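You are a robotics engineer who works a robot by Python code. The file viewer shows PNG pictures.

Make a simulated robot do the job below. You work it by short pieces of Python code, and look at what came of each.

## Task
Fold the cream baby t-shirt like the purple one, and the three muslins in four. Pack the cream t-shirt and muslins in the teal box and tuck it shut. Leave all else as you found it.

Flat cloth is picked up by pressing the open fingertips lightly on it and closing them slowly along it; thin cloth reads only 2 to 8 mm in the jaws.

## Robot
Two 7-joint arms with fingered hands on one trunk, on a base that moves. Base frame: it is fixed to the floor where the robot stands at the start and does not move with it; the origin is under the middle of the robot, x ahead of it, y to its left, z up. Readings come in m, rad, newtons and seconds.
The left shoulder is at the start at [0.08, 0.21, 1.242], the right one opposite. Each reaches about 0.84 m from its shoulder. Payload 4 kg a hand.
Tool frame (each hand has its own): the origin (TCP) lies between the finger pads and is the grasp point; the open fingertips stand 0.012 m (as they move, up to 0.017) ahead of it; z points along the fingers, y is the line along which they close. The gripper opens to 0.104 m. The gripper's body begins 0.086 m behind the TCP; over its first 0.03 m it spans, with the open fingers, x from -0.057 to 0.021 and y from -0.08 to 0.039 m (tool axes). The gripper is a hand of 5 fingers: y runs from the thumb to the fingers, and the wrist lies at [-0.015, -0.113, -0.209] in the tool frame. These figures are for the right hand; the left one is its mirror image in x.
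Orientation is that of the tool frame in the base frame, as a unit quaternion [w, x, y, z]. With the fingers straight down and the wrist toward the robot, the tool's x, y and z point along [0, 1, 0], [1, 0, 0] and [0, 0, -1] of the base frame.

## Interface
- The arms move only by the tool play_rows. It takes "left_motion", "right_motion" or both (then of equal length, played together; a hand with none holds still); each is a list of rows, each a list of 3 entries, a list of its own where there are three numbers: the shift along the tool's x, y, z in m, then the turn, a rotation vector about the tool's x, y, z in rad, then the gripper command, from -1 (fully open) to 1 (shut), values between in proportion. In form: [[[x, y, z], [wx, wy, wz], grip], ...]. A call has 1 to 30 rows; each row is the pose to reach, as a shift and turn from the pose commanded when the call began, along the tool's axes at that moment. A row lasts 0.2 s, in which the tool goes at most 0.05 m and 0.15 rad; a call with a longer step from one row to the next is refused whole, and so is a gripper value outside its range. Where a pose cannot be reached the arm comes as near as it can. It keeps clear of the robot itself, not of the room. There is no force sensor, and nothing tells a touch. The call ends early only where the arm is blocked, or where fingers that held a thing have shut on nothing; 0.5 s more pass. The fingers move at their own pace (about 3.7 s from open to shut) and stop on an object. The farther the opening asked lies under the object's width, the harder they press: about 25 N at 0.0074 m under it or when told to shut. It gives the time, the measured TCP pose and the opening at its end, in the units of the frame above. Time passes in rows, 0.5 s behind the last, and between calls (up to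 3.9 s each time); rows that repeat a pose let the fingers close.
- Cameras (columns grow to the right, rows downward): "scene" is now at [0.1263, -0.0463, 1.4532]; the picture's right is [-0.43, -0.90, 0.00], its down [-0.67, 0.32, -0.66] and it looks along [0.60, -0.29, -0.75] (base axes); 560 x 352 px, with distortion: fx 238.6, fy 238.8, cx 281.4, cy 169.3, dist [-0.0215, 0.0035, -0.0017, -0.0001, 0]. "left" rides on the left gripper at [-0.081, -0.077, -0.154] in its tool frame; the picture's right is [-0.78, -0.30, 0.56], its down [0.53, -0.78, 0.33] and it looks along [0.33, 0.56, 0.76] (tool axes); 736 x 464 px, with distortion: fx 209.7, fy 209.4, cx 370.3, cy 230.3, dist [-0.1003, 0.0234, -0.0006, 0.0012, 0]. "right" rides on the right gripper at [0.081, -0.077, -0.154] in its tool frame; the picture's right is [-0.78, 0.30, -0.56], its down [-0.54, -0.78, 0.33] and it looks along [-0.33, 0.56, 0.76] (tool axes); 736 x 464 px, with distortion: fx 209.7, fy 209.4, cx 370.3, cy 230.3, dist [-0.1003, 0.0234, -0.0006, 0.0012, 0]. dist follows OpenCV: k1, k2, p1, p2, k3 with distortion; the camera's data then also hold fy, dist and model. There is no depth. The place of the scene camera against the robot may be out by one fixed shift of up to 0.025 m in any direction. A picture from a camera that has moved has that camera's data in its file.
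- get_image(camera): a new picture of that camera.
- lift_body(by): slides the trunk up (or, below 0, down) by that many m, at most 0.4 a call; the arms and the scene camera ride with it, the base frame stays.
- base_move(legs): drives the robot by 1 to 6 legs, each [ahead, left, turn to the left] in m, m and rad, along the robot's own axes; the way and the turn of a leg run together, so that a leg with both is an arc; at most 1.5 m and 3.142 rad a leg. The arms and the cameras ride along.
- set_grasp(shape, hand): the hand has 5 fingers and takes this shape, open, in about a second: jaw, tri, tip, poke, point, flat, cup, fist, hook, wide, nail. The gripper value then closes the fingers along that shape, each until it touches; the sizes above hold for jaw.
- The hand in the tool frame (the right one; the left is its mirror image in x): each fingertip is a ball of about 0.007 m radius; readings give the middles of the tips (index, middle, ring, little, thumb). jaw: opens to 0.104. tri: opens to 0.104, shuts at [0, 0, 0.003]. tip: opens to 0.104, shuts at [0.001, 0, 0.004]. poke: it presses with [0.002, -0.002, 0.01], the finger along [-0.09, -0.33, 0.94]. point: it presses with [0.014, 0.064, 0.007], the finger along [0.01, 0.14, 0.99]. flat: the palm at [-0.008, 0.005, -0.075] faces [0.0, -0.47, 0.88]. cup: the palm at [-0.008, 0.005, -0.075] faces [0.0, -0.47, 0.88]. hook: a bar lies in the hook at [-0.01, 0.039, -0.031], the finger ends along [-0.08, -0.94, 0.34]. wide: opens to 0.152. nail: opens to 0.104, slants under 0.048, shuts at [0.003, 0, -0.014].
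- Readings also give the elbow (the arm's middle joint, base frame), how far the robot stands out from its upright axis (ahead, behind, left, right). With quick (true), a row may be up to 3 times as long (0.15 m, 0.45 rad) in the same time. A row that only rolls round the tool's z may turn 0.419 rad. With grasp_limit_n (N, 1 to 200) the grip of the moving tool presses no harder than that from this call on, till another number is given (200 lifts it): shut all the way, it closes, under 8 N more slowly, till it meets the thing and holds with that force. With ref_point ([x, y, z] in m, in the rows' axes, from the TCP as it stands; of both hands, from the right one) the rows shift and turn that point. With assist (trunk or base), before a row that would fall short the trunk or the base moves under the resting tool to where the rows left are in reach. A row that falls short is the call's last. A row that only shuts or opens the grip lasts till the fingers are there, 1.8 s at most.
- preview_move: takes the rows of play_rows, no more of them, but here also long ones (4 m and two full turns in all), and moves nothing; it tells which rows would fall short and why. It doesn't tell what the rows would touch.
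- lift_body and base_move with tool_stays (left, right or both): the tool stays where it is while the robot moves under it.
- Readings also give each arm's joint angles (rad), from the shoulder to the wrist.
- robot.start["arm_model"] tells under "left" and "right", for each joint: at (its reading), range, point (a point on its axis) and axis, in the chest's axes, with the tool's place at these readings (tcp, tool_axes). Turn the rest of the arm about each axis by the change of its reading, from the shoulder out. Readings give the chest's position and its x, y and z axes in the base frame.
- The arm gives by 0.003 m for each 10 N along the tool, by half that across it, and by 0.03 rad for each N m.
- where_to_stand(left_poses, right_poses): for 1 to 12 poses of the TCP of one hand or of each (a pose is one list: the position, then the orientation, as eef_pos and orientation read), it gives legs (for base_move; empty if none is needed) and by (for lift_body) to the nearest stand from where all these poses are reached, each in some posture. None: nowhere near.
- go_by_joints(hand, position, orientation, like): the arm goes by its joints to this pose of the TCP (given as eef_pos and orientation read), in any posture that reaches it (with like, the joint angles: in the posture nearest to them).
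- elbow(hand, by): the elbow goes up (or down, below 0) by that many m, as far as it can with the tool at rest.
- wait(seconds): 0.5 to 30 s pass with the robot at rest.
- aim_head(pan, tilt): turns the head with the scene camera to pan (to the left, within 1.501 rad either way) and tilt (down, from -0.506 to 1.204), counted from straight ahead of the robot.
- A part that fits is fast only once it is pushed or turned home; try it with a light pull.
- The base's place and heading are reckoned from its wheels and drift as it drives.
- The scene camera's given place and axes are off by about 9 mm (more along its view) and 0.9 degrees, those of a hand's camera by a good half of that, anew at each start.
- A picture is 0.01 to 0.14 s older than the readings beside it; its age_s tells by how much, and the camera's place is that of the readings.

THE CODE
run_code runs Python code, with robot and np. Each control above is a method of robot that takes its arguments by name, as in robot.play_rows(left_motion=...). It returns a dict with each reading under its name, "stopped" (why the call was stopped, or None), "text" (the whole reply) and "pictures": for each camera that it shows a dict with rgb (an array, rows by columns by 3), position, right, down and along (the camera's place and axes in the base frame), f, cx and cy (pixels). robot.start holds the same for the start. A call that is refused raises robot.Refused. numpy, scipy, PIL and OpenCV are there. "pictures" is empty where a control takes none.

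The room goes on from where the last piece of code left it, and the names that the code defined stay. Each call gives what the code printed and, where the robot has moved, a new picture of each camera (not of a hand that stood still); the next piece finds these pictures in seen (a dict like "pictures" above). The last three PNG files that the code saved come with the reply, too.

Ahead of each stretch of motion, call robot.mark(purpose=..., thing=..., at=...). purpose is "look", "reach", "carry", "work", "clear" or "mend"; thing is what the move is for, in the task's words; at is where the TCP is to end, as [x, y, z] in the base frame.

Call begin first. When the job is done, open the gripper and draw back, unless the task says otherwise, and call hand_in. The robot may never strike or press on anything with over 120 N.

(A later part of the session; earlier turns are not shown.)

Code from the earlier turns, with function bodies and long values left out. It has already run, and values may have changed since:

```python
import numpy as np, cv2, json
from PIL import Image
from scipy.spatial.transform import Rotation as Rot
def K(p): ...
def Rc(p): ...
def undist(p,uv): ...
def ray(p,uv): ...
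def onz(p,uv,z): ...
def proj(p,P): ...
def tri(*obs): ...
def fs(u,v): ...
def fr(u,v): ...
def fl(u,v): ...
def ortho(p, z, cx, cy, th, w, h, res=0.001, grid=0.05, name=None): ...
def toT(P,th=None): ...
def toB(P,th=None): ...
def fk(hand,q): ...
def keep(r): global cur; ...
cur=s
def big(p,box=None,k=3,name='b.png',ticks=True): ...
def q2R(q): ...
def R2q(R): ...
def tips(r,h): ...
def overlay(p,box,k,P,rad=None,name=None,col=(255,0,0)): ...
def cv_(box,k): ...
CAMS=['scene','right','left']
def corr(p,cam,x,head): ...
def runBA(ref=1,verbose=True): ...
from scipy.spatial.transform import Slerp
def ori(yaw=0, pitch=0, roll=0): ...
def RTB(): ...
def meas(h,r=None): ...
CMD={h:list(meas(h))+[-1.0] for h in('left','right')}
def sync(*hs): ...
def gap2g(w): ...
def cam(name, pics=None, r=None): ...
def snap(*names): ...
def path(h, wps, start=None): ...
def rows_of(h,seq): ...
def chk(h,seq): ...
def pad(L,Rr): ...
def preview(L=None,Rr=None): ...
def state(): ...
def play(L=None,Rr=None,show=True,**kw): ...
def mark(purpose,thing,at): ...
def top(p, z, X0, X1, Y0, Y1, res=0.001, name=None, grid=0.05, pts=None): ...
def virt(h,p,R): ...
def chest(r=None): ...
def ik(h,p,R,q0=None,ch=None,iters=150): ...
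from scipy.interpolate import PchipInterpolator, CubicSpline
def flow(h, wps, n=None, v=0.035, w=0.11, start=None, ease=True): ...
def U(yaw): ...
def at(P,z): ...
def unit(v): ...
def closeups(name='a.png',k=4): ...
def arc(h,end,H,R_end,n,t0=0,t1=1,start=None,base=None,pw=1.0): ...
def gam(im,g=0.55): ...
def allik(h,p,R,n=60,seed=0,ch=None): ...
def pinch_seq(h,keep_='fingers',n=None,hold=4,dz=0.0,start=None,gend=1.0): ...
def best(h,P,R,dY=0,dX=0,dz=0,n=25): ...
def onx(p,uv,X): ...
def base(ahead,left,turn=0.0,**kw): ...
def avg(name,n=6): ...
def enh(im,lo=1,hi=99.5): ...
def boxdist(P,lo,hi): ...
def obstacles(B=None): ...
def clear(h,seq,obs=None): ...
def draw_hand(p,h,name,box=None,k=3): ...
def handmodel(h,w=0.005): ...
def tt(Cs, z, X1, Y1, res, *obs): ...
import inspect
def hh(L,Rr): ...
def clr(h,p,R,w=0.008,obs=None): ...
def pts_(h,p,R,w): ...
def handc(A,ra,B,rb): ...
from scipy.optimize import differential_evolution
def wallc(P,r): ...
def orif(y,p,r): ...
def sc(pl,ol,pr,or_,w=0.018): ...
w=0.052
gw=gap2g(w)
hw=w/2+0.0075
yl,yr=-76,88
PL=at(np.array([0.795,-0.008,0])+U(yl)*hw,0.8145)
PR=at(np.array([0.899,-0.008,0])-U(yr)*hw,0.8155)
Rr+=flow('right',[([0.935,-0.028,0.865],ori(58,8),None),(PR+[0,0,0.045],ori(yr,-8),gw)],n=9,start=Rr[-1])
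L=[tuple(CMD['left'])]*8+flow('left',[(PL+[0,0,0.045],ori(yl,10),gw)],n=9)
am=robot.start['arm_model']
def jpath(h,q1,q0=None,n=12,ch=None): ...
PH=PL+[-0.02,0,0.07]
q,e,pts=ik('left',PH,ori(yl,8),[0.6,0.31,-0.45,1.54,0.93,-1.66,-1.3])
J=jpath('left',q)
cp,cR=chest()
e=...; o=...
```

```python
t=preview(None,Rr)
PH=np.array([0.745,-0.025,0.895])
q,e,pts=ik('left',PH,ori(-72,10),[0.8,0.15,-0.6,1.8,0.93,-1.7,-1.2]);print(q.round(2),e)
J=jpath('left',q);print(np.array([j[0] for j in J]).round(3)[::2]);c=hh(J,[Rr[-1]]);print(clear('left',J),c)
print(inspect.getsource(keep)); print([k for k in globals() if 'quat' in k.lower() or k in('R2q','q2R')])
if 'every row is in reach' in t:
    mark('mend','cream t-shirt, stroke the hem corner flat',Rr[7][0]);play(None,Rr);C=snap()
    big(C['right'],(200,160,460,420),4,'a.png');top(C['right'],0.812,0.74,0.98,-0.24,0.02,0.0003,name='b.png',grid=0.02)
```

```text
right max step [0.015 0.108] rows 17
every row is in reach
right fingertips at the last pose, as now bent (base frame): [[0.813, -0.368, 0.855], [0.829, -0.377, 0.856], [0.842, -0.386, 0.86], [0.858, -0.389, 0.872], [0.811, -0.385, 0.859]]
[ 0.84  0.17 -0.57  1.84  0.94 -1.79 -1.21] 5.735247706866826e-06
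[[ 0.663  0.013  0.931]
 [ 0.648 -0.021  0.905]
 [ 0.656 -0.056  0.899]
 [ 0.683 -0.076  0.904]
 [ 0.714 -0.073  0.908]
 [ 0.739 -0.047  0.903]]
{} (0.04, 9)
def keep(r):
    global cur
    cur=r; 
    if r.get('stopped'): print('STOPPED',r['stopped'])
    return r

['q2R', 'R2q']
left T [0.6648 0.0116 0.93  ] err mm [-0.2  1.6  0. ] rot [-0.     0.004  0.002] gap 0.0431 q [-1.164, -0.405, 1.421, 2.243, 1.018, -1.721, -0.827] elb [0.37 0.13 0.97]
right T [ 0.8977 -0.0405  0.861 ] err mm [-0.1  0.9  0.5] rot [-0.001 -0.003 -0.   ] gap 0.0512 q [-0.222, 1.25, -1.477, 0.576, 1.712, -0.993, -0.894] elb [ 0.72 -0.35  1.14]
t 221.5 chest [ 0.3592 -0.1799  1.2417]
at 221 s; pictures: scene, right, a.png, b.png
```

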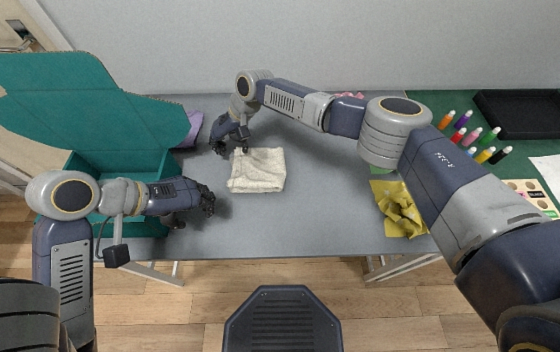

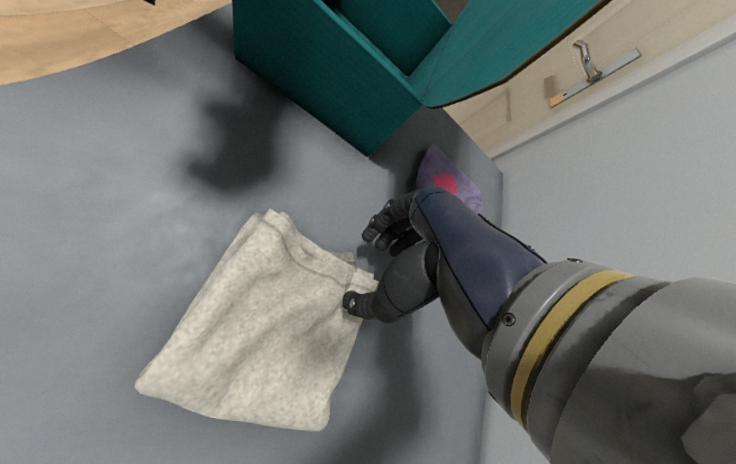

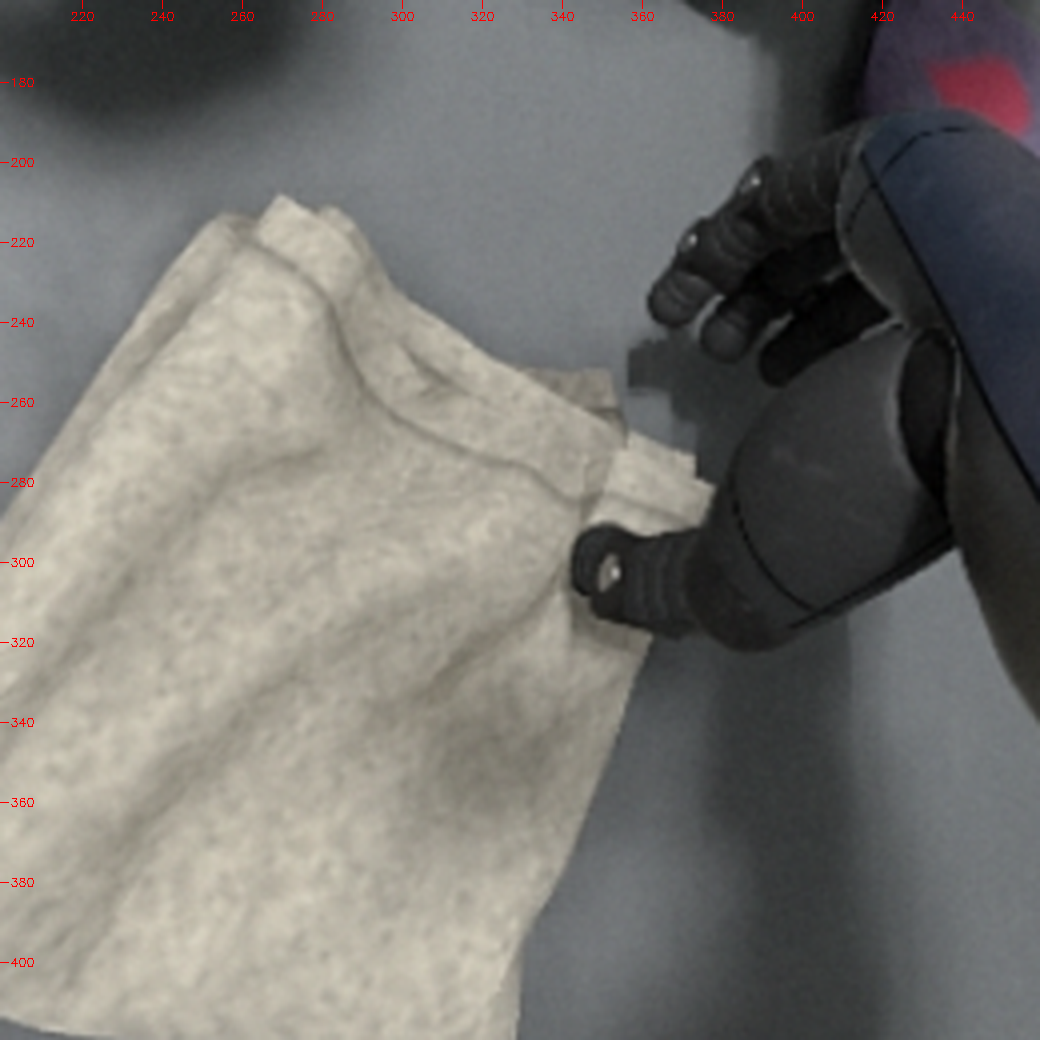

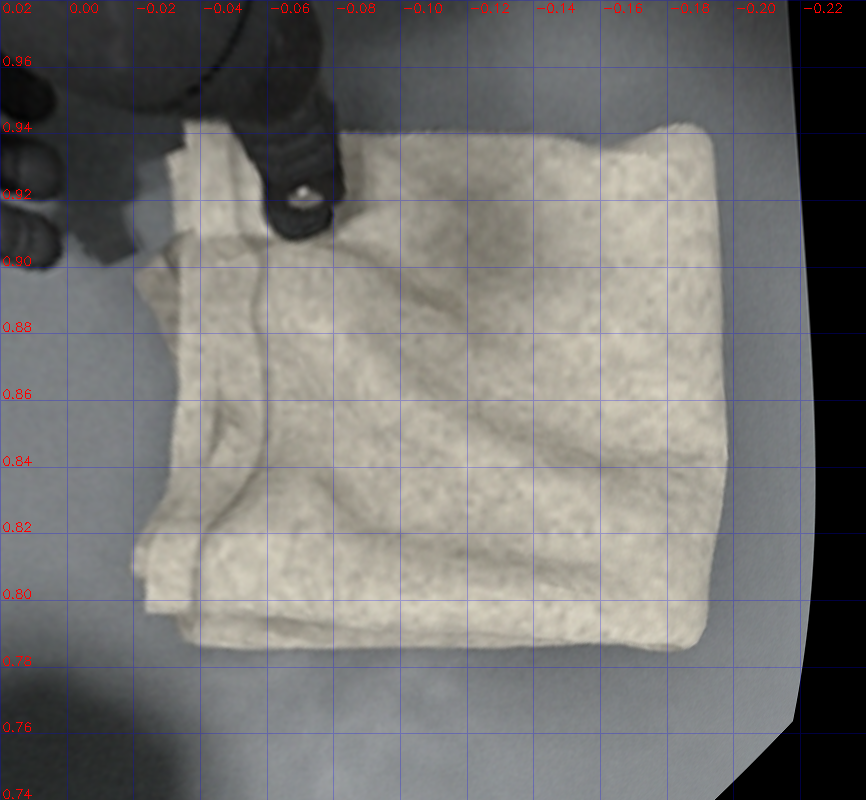

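```python
def goj(h,P,R,like):
    r=keep(robot.go_by_joints(hand=h,position=[float(v) for v in toB(P)],orientation=[float(v) for v in R2q(RTB()@R)],like=[float(v) for v in like]))
    CMD[h][0]=np.array(P,float);CMD[h][1]=R;state();return r
PL=at(np.array([0.798,-0.009,0])+U(yl)*hw,0.8145);PR=at(np.array([0.903,-0.010,0])-U(yr)*hw,0.8155)
mark('reach','folded cream t-shirt, shoulder corners',PL)
goj('left',PH,ori(-72,10),q)
L=flow('left',[(PL+[-0.004,0,0.04],ori(yl,10),gw),(PL,None,None)],n=8);Rr=[tuple(CMD['right'])]*3+flow('right',[(PR,ori(yr,-8),gw)],n=5)
t=preview(L,Rr);print(hh(L,Rr),clear('left',L))
if 'every row is in reach' in t and hh(L,Rr)[0]>0.005:
    play(L,Rr);C=closeups('a.png');print(toT(tips(cur,'left'))[[0,1,4]],toT(tips(cur,'right'))[[0,1,4]])
```

```text
left T [ 0.7451 -0.0251  0.8946] err mm [ 0.1 -0.1 -0.4] rot [ 0.    -0.001 -0.002] gap 0.0431 q [0.81, 0.159, -0.529, 1.85, 0.934, -1.798, -1.215] elb [0.45 0.06 0.94]
right T [ 0.8982 -0.0411  0.861 ] err mm [0.3 0.4 0.5] rot [-0.001 -0.003 -0.   ] gap 0.0512 q [-0.22, 1.25, -1.478, 0.578, 1.71, -0.993, -0.892] elb [ 0.72 -0.35  1.14]
t 226.1 chest [ 0.3596 -0.1799  1.2419]
left max step [0.017 0.016] rows 8
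right max step [0.011 0.   ] rows 8
every row is in reach
left fingertips at the last pose, as now bent (base frame): [[0.72, -0.373, 0.816], [0.736, -0.375, 0.816], [0.753, -0.378, 0.819], [0.768, -0.379, 0.832], [0.734, -0.316, 0.806]]
right fingertips at the last pose, as now bent (base frame): [[0.826, -0.351, 0.807], [0.841, -0.358, 0.807], [0.857, -0.365, 0.811], [0.872, -0.366, 0.823], [0.804, -0.414, 0.817]]
(0.018, 6) {'back': 0.03, 'right': 0.027, 'wingR': 0.022}
left T [ 0.8058 -0.0413  0.8176] err mm [-0.3  0.2  3.1] rot [ 0.004 -0.002  0.001] gap 0.0512 q [0.667, 0.3, -0.571, 1.435, 0.967, -1.541, -1.381] elb [0.49 0.08 0.95]
right T [ 0.902  -0.0431  0.8164] err mm [0.2 0.4 0.9] rot [-0.001 -0.003 -0.   ] gap 0.0512 q [-0.309, 1.18, -1.415, 0.386, 1.731, -0.956, -1.042] elb [ 0.7  -0.33  1.12]
t 228.4 chest [ 0.3585 -0.1801  1.242 ]
[[ 0.8084 -0.0745  0.8195]
 [ 0.8242 -0.0713  0.8191]
 [ 0.7983 -0.0101  0.8089]] [[ 0.8969 -0.011   0.8081]
 [ 0.9143 -0.0112  0.8069]
 [ 0.9011 -0.0775  0.8182]]
at 229 s; pictures: scene, right, left, a.png
```

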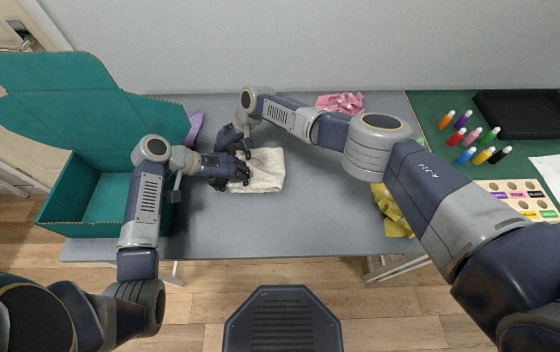

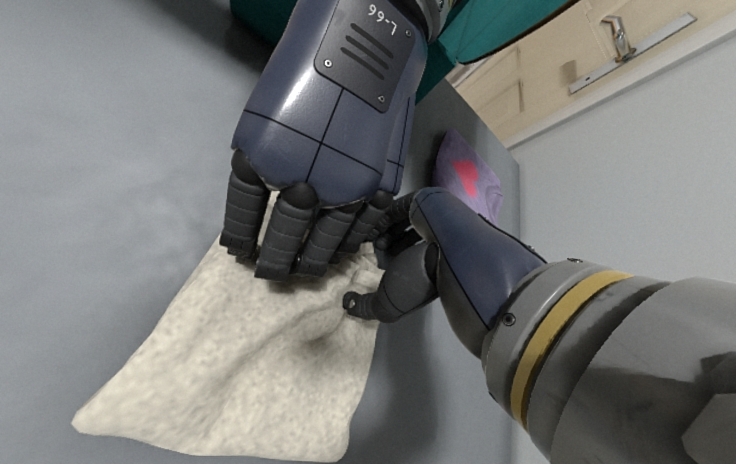

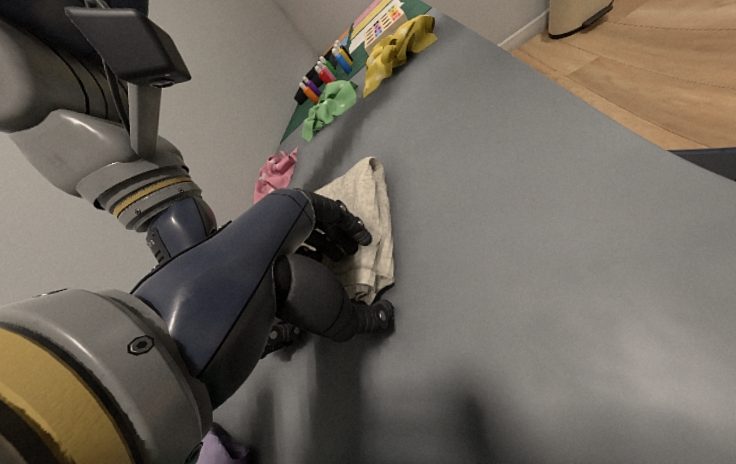

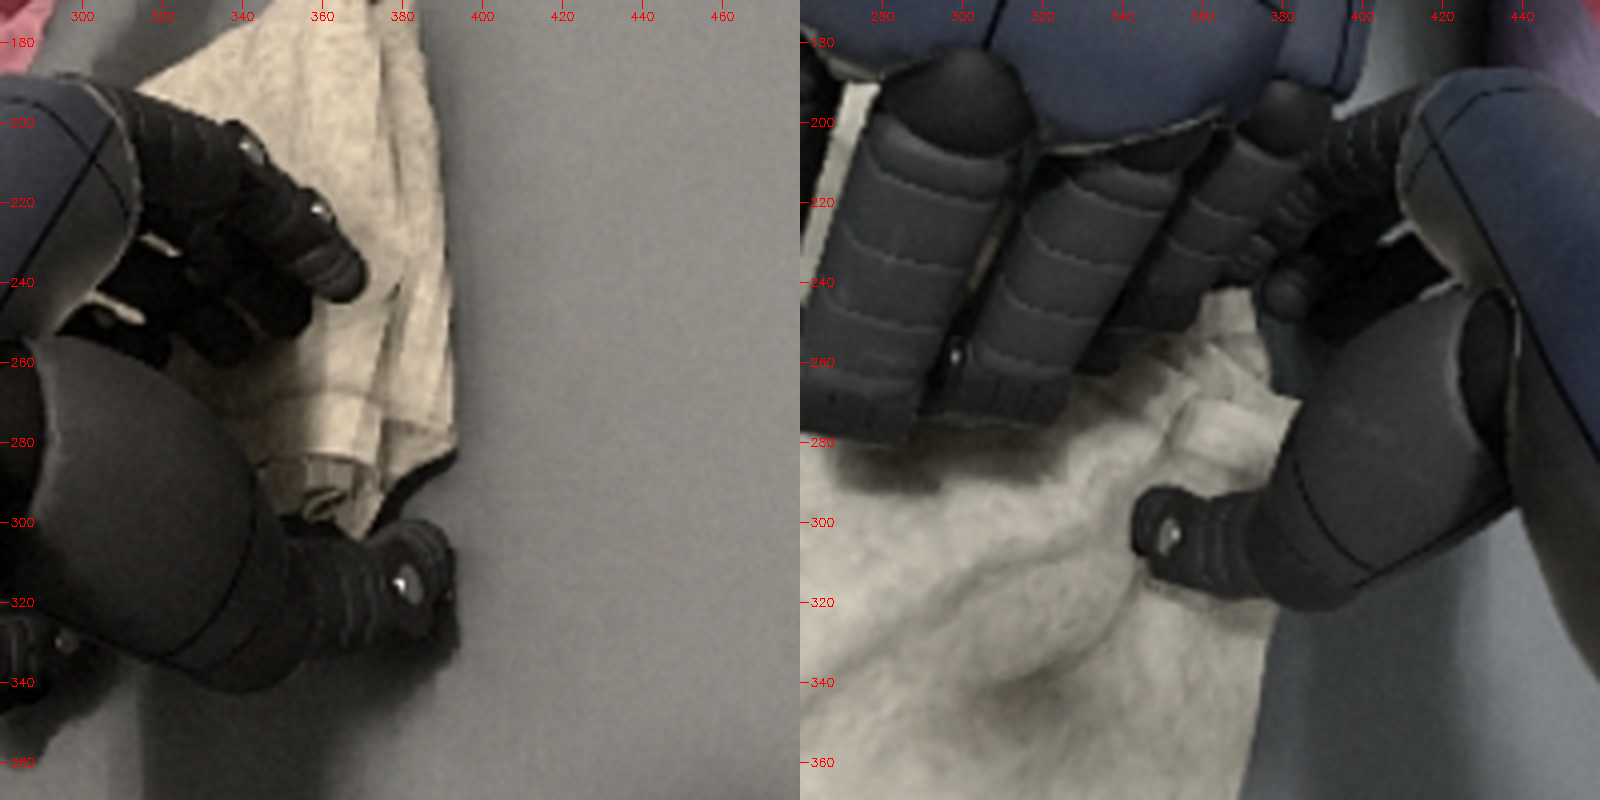

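```python
L=pinch_seq('left','fingers',dz=-0.0005);Rr=pinch_seq('right','thumb',dz=-0.0015)
print(hh(L,Rr));t=preview(L,Rr)
mark('carry','folded cream t-shirt into the teal box',[0.75,0.21,0.84])
play(L,Rr,grasp_limit_n=10);C=closeups('a.png');print(toT(tips(cur,'left'))[[0,1,4]],toT(tips(cur,'right'))[[0,1,4]]);big(C['scene'],(190,110,300,210),9,'b.png');
```

```text
(0.013, 11)
left max step [0.002 0.   ] rows 14
right max step [0.002 0.   ] rows 14
every row is in reach
left fingertips at the last pose, as now bent (base frame): [[0.715, -0.402, 0.816], [0.732, -0.404, 0.816], [0.749, -0.407, 0.819], [0.763, -0.409, 0.832], [0.731, -0.337, 0.805]]
right fingertips at the last pose, as now bent (base frame): [[0.814, -0.377, 0.805], [0.83, -0.384, 0.806], [0.845, -0.39, 0.81], [0.86, -0.392, 0.821], [0.792, -0.439, 0.816]]
left T [ 0.8124 -0.0657  0.8163] err mm [0.2 0.1 2.3] rot [-0.004 -0.001  0.001] gap 0.0121 q [0.609, 0.307, -0.586, 1.422, 0.97, -1.482, -1.337] elb [0.49 0.08 0.95]
right T [ 0.9017 -0.0698  0.8168] err mm [0.8 1.6 2.8] rot [-0.003 -0.003  0.002] gap 0.013 q [-0.187, 1.159, -1.438, 0.532, 1.686, -0.956, -1.004] elb [ 0.71 -0.36  1.12]
t 233.0 chest [ 0.3587 -0.1799  1.2419]
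[[ 0.8091 -0.0777  0.8154]
 [ 0.8261 -0.0749  0.8157]
 [ 0.8101 -0.0586  0.8139]] [[ 0.8966 -0.0572  0.8112]
 [ 0.9128 -0.0566  0.8121]
 [ 0.9015 -0.0785  0.8173]]
Traceback (most recent call last):
  File "code102", line 4, in <module>
    play(L,Rr,grasp_limit_n=10);C=closeups('a.png');print(toT(tips(cur,'left'))[[0,1,4]],toT(tips(cur,'right'))[[0,1,4]]);big(C['scene'],(190,110,300,210),9,'b.png');
                                                                                                                              ~^^^^^^^^^
KeyError: 'scene'
at 233 s; pictures: scene, right, left, a.png
```

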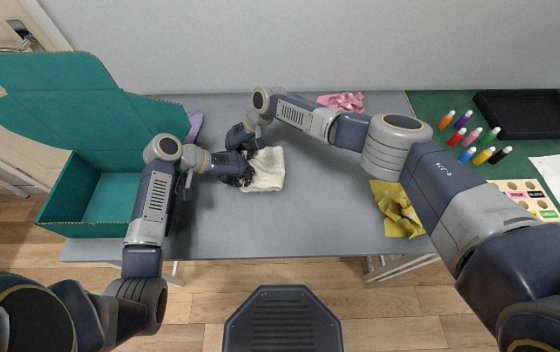

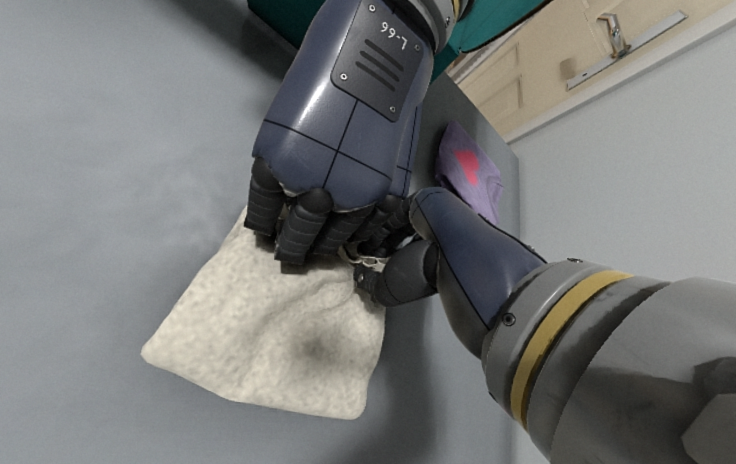

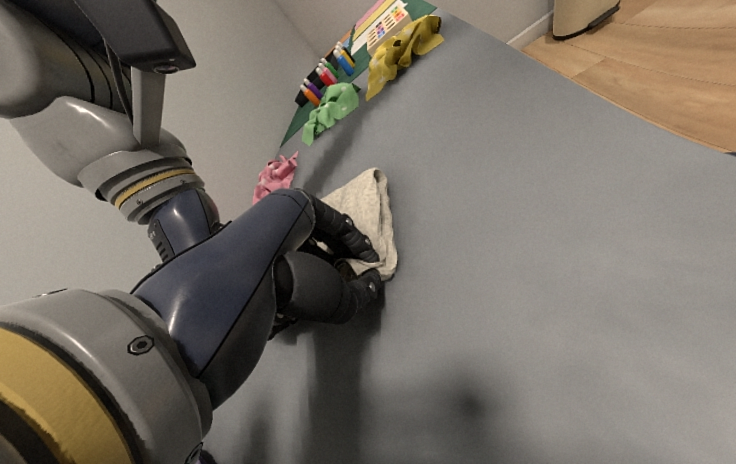

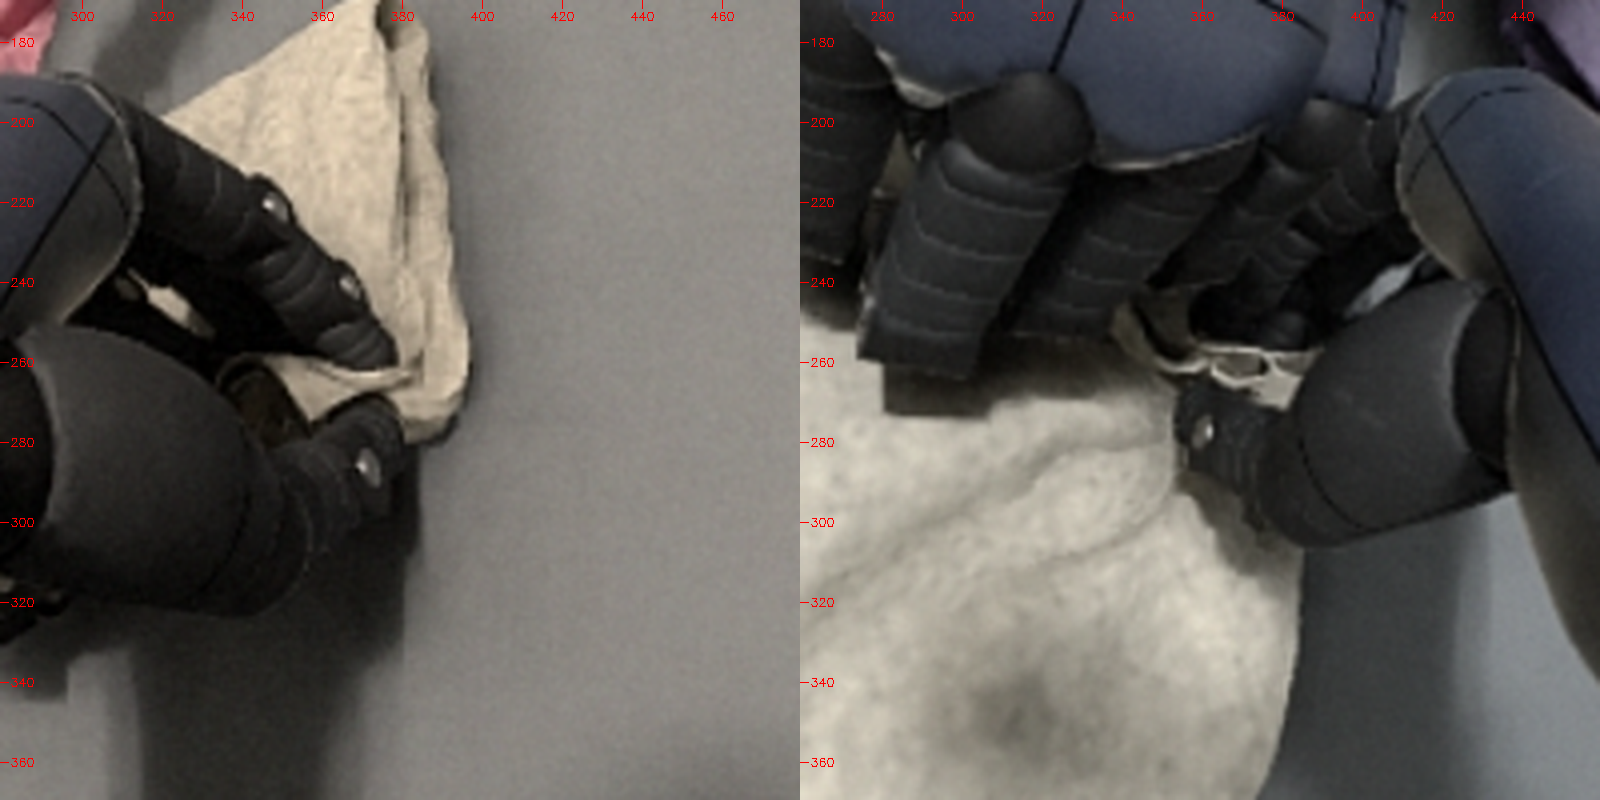

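```python
pl=CMD['left'][0].copy();pr=CMD['right'][0].copy()
d=np.array([-0.004,-0.012,0.045])
L=flow('left',[(pl+d,None,None)],n=4);Rr=flow('right',[(pr+d,None,None)],n=4)
play(L,Rr);C=snap()
a=big(C['left'],(280,170,480,370),4,None);b=big(C['right'],(260,170,460,370),4,None);Image.fromarray(np.hstack([a,b])).save('a.png')
big(avg('scene'),(190,110,300,210),9,'b.png');
```

```text
left T [ 0.8082 -0.0774  0.8588] err mm [ 0.1  0.3 -0.2] rot [-0.002 -0.003  0.001] gap 0.0099 q [0.585, 0.328, -0.585, 1.552, 0.969, -1.552, -1.203] elb [0.5  0.08 0.95]
right T [ 0.8973 -0.082   0.8589] err mm [ 0.4  1.4 -0.1] rot [-0.001 -0.001 -0.001] gap 0.0102 q [-0.068, 1.223, -1.491, 0.737, 1.665, -1.004, -0.874] elb [ 0.72 -0.39  1.14]
t 234.9 chest [ 0.3599 -0.1801  1.2419]
at 235 s; pictures: scene, right, left, a.png, b.png
```

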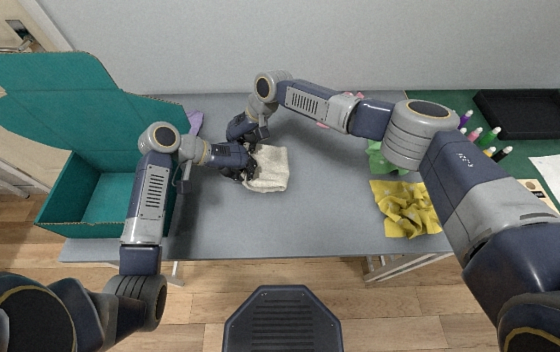

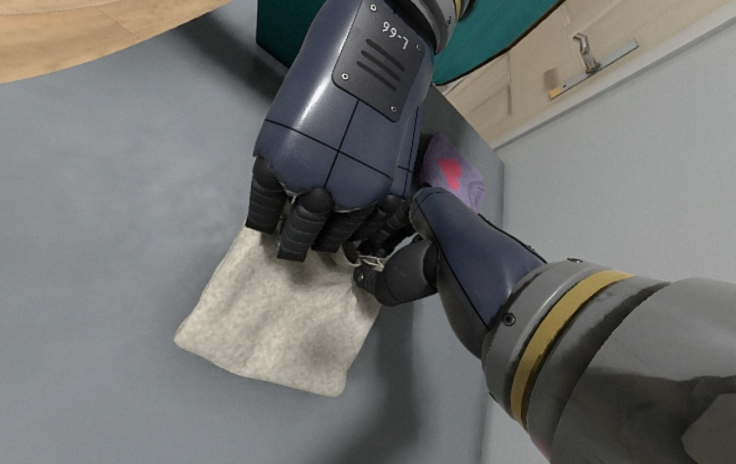

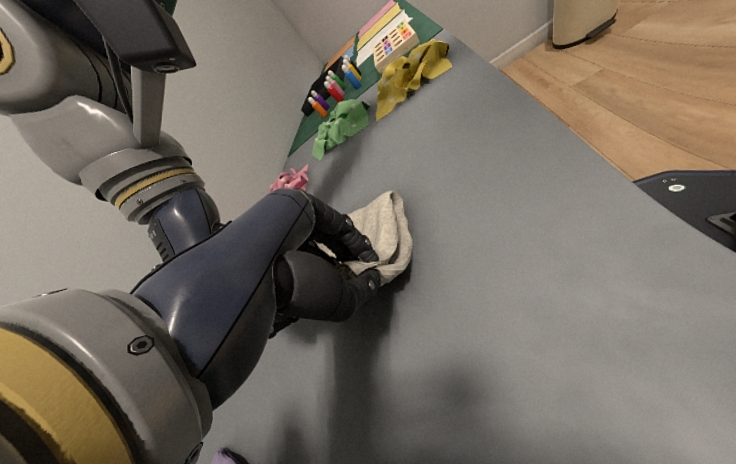

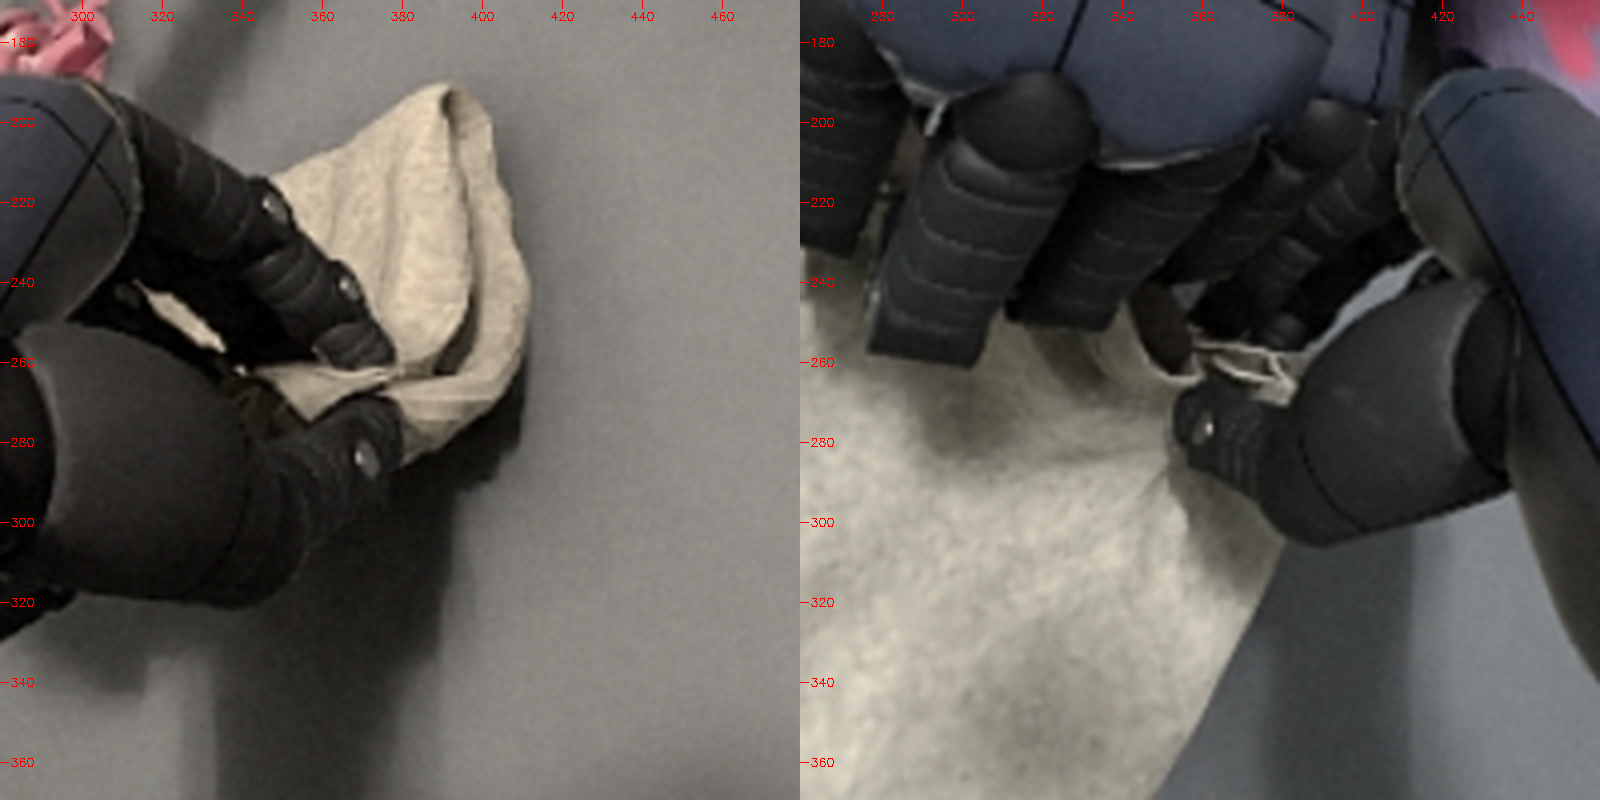

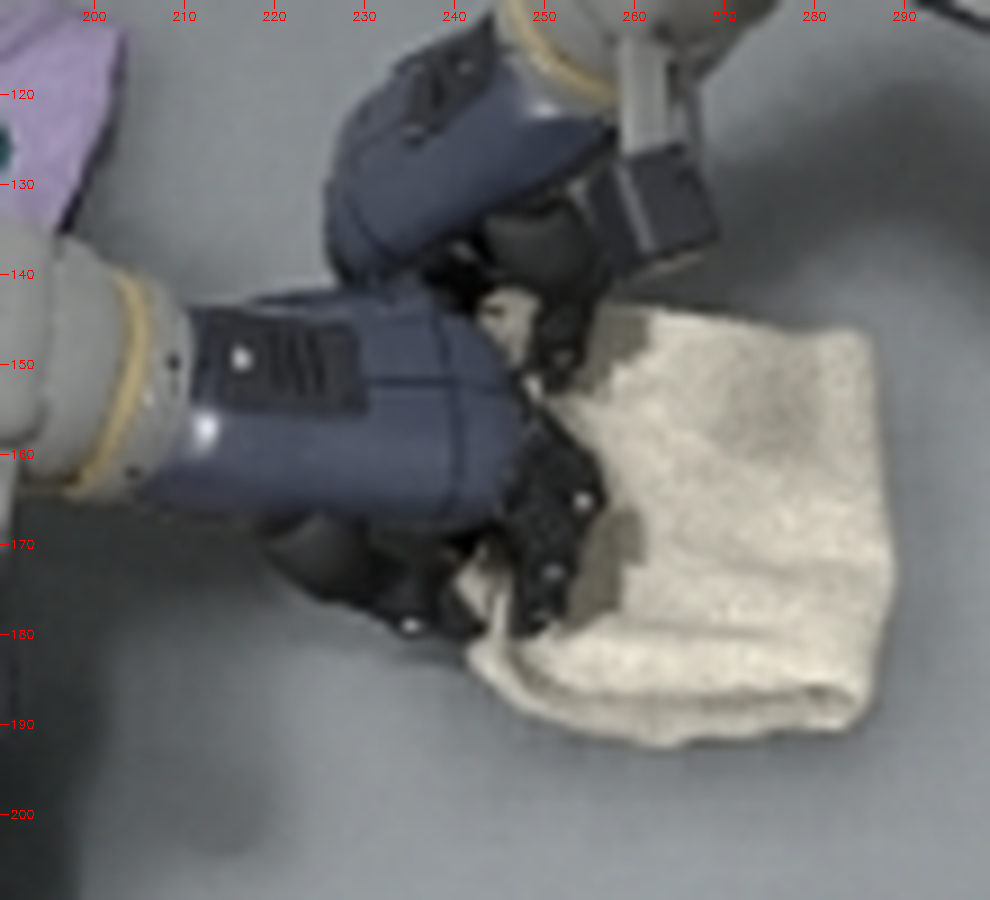

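```python
def two(wps,n=None,v=0.025):
    # wps: (centre, offset of the right hand from the left, ori left, ori right)
    Lw=[(np.array(c)-np.array(o)/2,ori(*a),None) for c,o,a,b in wps];Rw=[(np.array(c)+np.array(o)/2,ori(*b),None) for c,o,a,b in wps]
    n=n or max(len(flow('left',Lw,v=v)),len(flow('right',Rw,v=v)))
    c0=(CMD['left'][0]+CMD['right'][0])/2;cs=np.array([c0]+[w[0] for w in wps],float);t=np.concatenate([[0],np.cumsum(np.maximum(np.linalg.norm(np.diff(cs,axis=0),axis=1),0.008))])
    u=np.arange(1,n+1)/n;u=np.clip((0.55*u+0.45*(3*u*u-2*u**3))*t[-1],0,t[-1]);out=[]
    for h,W in(('left',Lw),('right',Rw)):
        P=PchipInterpolator(t,np.array([CMD[h][0]]+[w[0] for w in W]))(u);RR=Slerp(t,Rot.from_matrix(np.array([CMD[h][1]]+[w[1] for w in W])))(u).as_matrix()
        out.append([(P[i],RR[i],CMD[h][2]) for i in range(n)])
    return out
o=[0.093,-0.002,0]
L,Rr=two([([0.842,-0.105,0.925],o,(-77,12),(89,-8)),([0.81,-0.11,0.99],o,(-78,16),(90,-10,-2)),([0.755,-0.07,1.10],o,(-78,22),(91,-12,-4))])
t=preview(L,Rr);print(hh(L,Rr),clear('left',L),clear('right',Rr))
if 'every row is in reach' in t and hh(L,Rr)[0]>0.005:
    play(L,Rr);C=snap()
    a=big(C['left'],(280,170,520,420),4,None);b=big(C['right'],(220,170,460,420),4,None);Image.fromarray(np.hstack([a,b])).save('a.png')
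    big(avg('scene'),(150,80,320,250),6,'b.png')
```

```text
left max step [0.028 0.027] rows 12
right max step [0.028 0.021] rows 12
every row is in reach
left fingertips at the last pose, as now bent (base frame): [[0.621, -0.342, 1.101], [0.639, -0.346, 1.101], [0.655, -0.345, 1.102], [0.671, -0.345, 1.115], [0.63, -0.327, 1.096]]
right fingertips at the last pose, as now bent (base frame): [[0.712, -0.359, 1.093], [0.728, -0.364, 1.095], [0.743, -0.374, 1.1], [0.756, -0.374, 1.113], [0.711, -0.378, 1.1]]
(0.012, 11) {'back': 0.048, 'wingR': 0.025} {}
left T [ 0.708  -0.0685  1.0999] err mm [-0.5  0.5 -0.1] rot [-0.002 -0.002  0.003] gap 0.0096 q [0.815, 0.628, -0.548, 2.121, 1.574, -1.833, -0.529] elb [0.54 0.15 0.99]
right T [ 0.8005 -0.0702  1.0998] err mm [-1.   0.8 -0.2] rot [ 0.004  0.    -0.003] gap 0.0056 q [0.042, 1.698, -1.412, 1.302, 1.735, -1.326, -0.353] elb [ 0.73 -0.43  1.28]
t 237.9 chest [ 0.3593 -0.1795  1.2414]
at 239 s; pictures: scene, right, left, a.png, b.png
```

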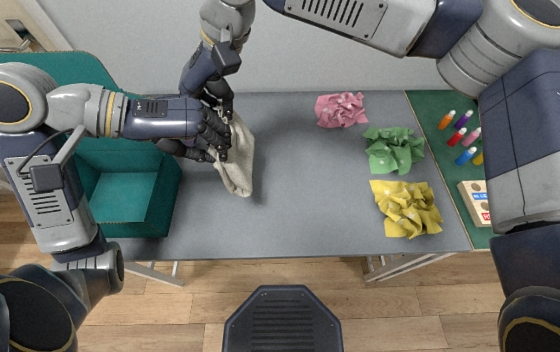

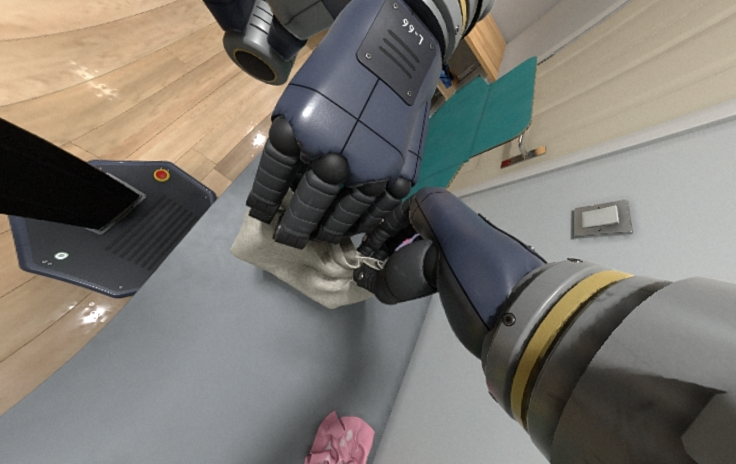

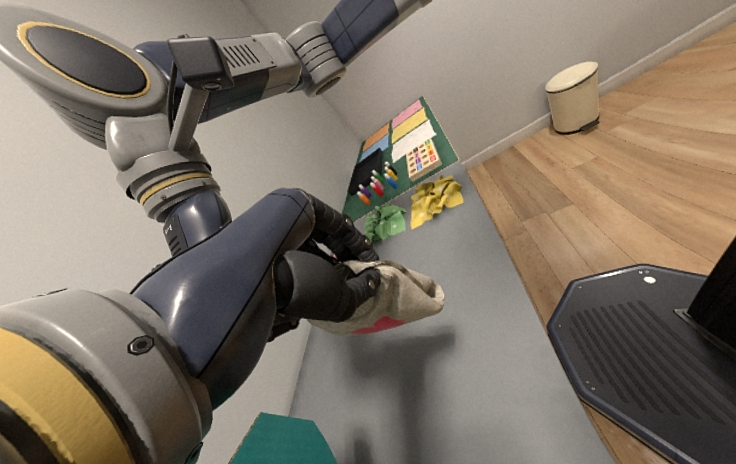

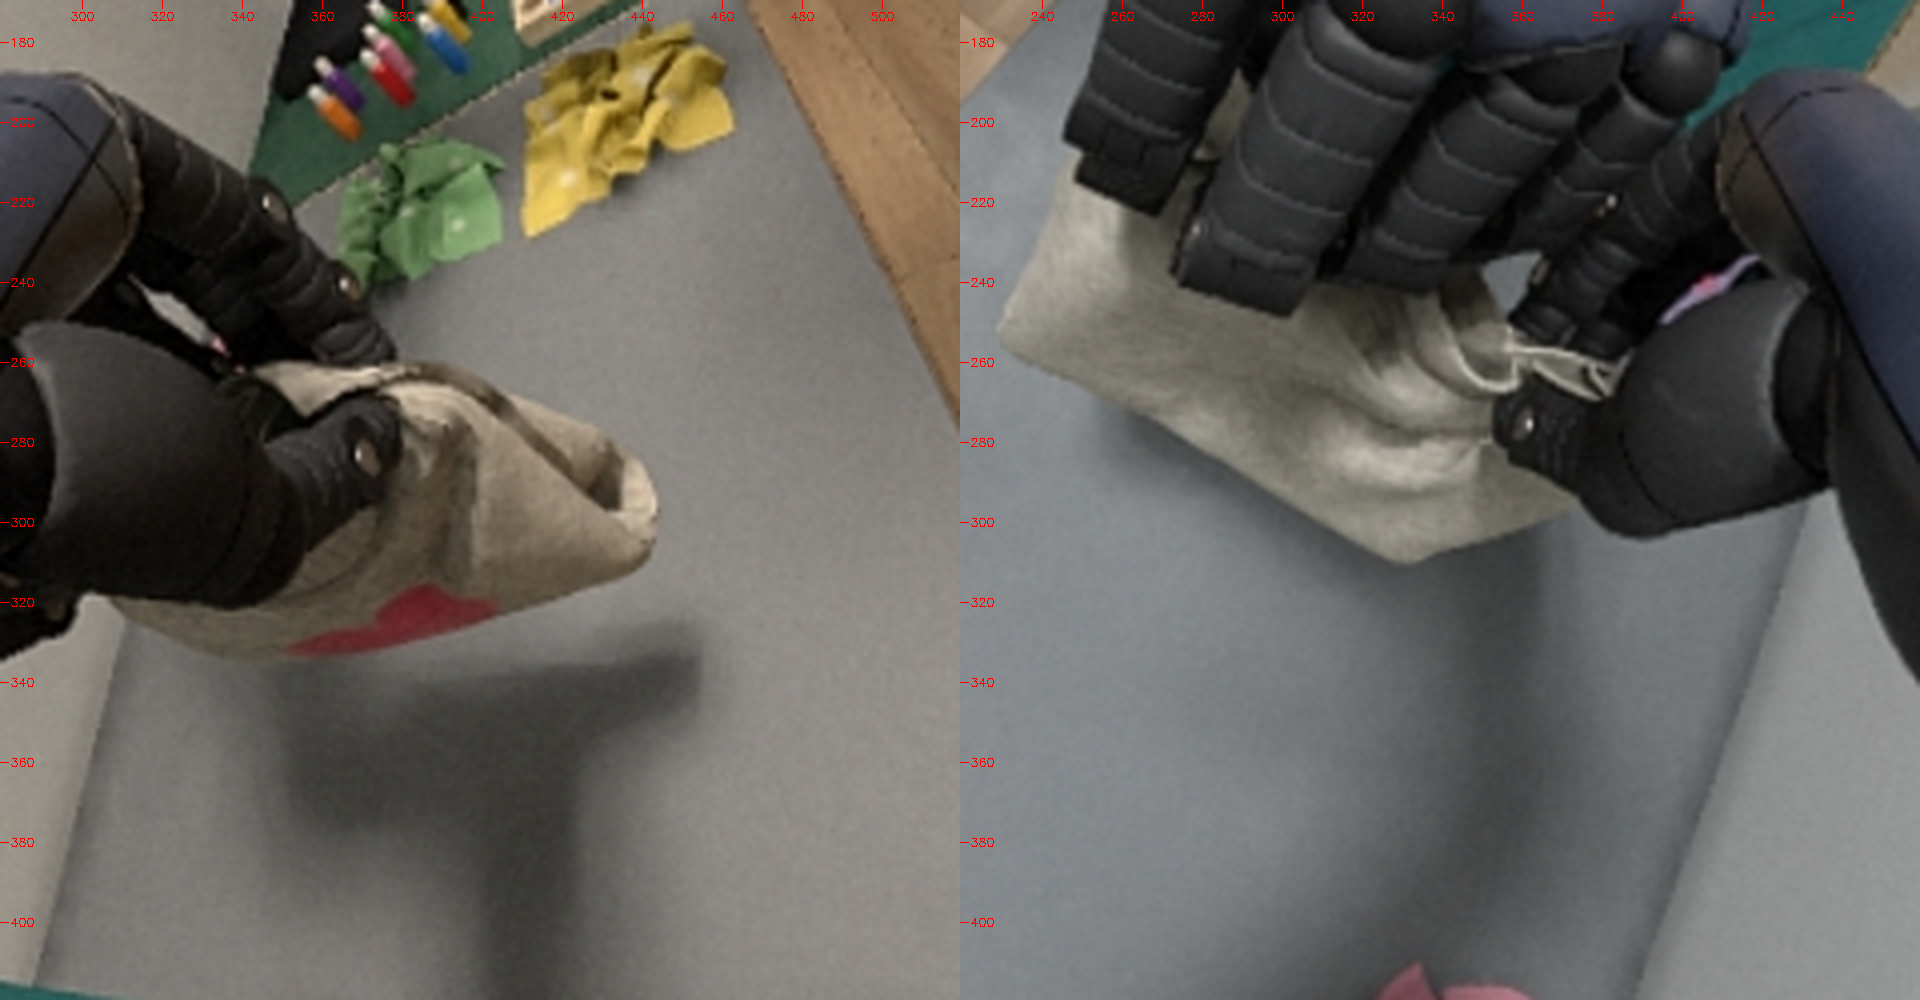

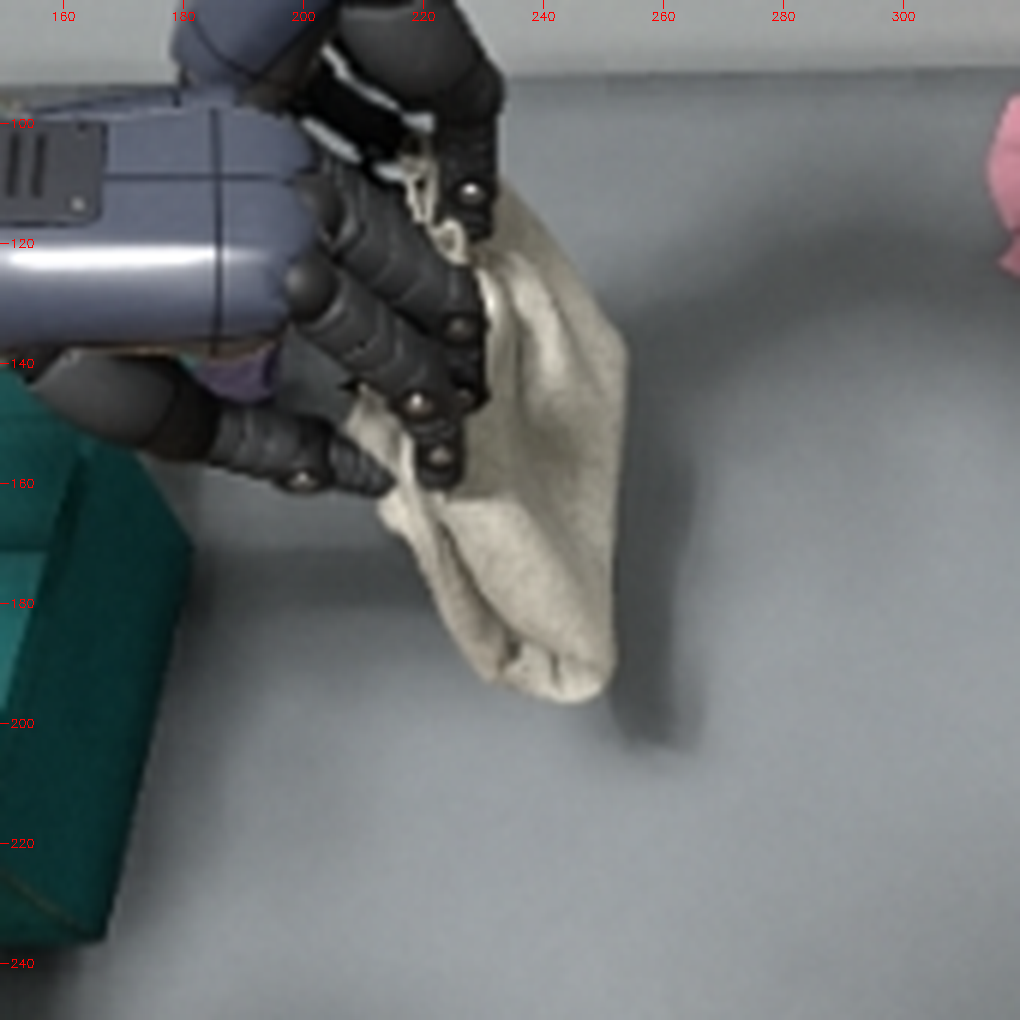

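```python
C={n:avg(n) for n in CAMS}
print(tri((C['scene'],(249,195)),(C['left'],(441,297)),(C['right'],(230,250))),tri((C['scene'],(254,139)),(C['right'],(331,310))))
big(C['left'],(250,250,460,360),8,'a.png');
# lay-down search: clearance along the path
def chk2(L,Rr):
    m=[9,9,9]
    for (p,R,g),(p2,R2,g2) in zip(L,Rr):
        w=0.026 if g<0.7 else 0.008
        A,ra=pts_('left',p,R,w);B,rb=pts_('right',p2,R2,w);m=np.minimum(m,[wallc(A,ra),wallc(B,rb),handc(A,ra,B,rb)])
    return np.round(m,4)
for Y,z,w in((0.345,0.96,0.008),(0.28,0.89,0.008),(0.225,0.84,0.008),(0.225,0.84,0.026),(0.185,0.845,0.026)):
    f=lambda v:-min(sc([0.757+v[6]-0.0465,Y,z],v[:3],[0.757+v[6]+0.0465,Y,z],v[3:6],w))
    r_=differential_evolution(f,[(-95,-70),(-15,25),(-10,10),(80,100),(-28,10),(-10,10),(-.01,.01)],seed=1,maxiter=30,popsize=10,tol=1e-3,polish=False)
    print(Y,z,w,round(-r_.fun,4),r_.x.round(3))
```

```text
(array([ 0.6983, -0.1107,  0.9675]), [0.0035, 0.0061, 0.0081]) (array([ 0.8427, -0.1177,  0.9833]), [0.0019, 0.0019])
0.345 0.96 0.008 0.0248 [-75.842   5.325   9.992  95.631 -27.282  -6.253  -0.01 ]
0.28 0.89 0.008 0.021 [-79.848  -0.368   9.266  97.05  -24.339  -6.95   -0.004]
0.225 0.84 0.008 0.0173 [-79.418   0.068   6.428  96.483 -25.869  -6.486  -0.001]
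0.225 0.84 0.026 0.0168 [-79.927  -2.464   7.102  94.949 -22.134  -7.086  -0.001]
0.185 0.845 0.026 0.0114 [-93.133  24.926   7.426  94.435 -27.306  -6.179  -0.003]
at 239 s; pictures: a.png
```

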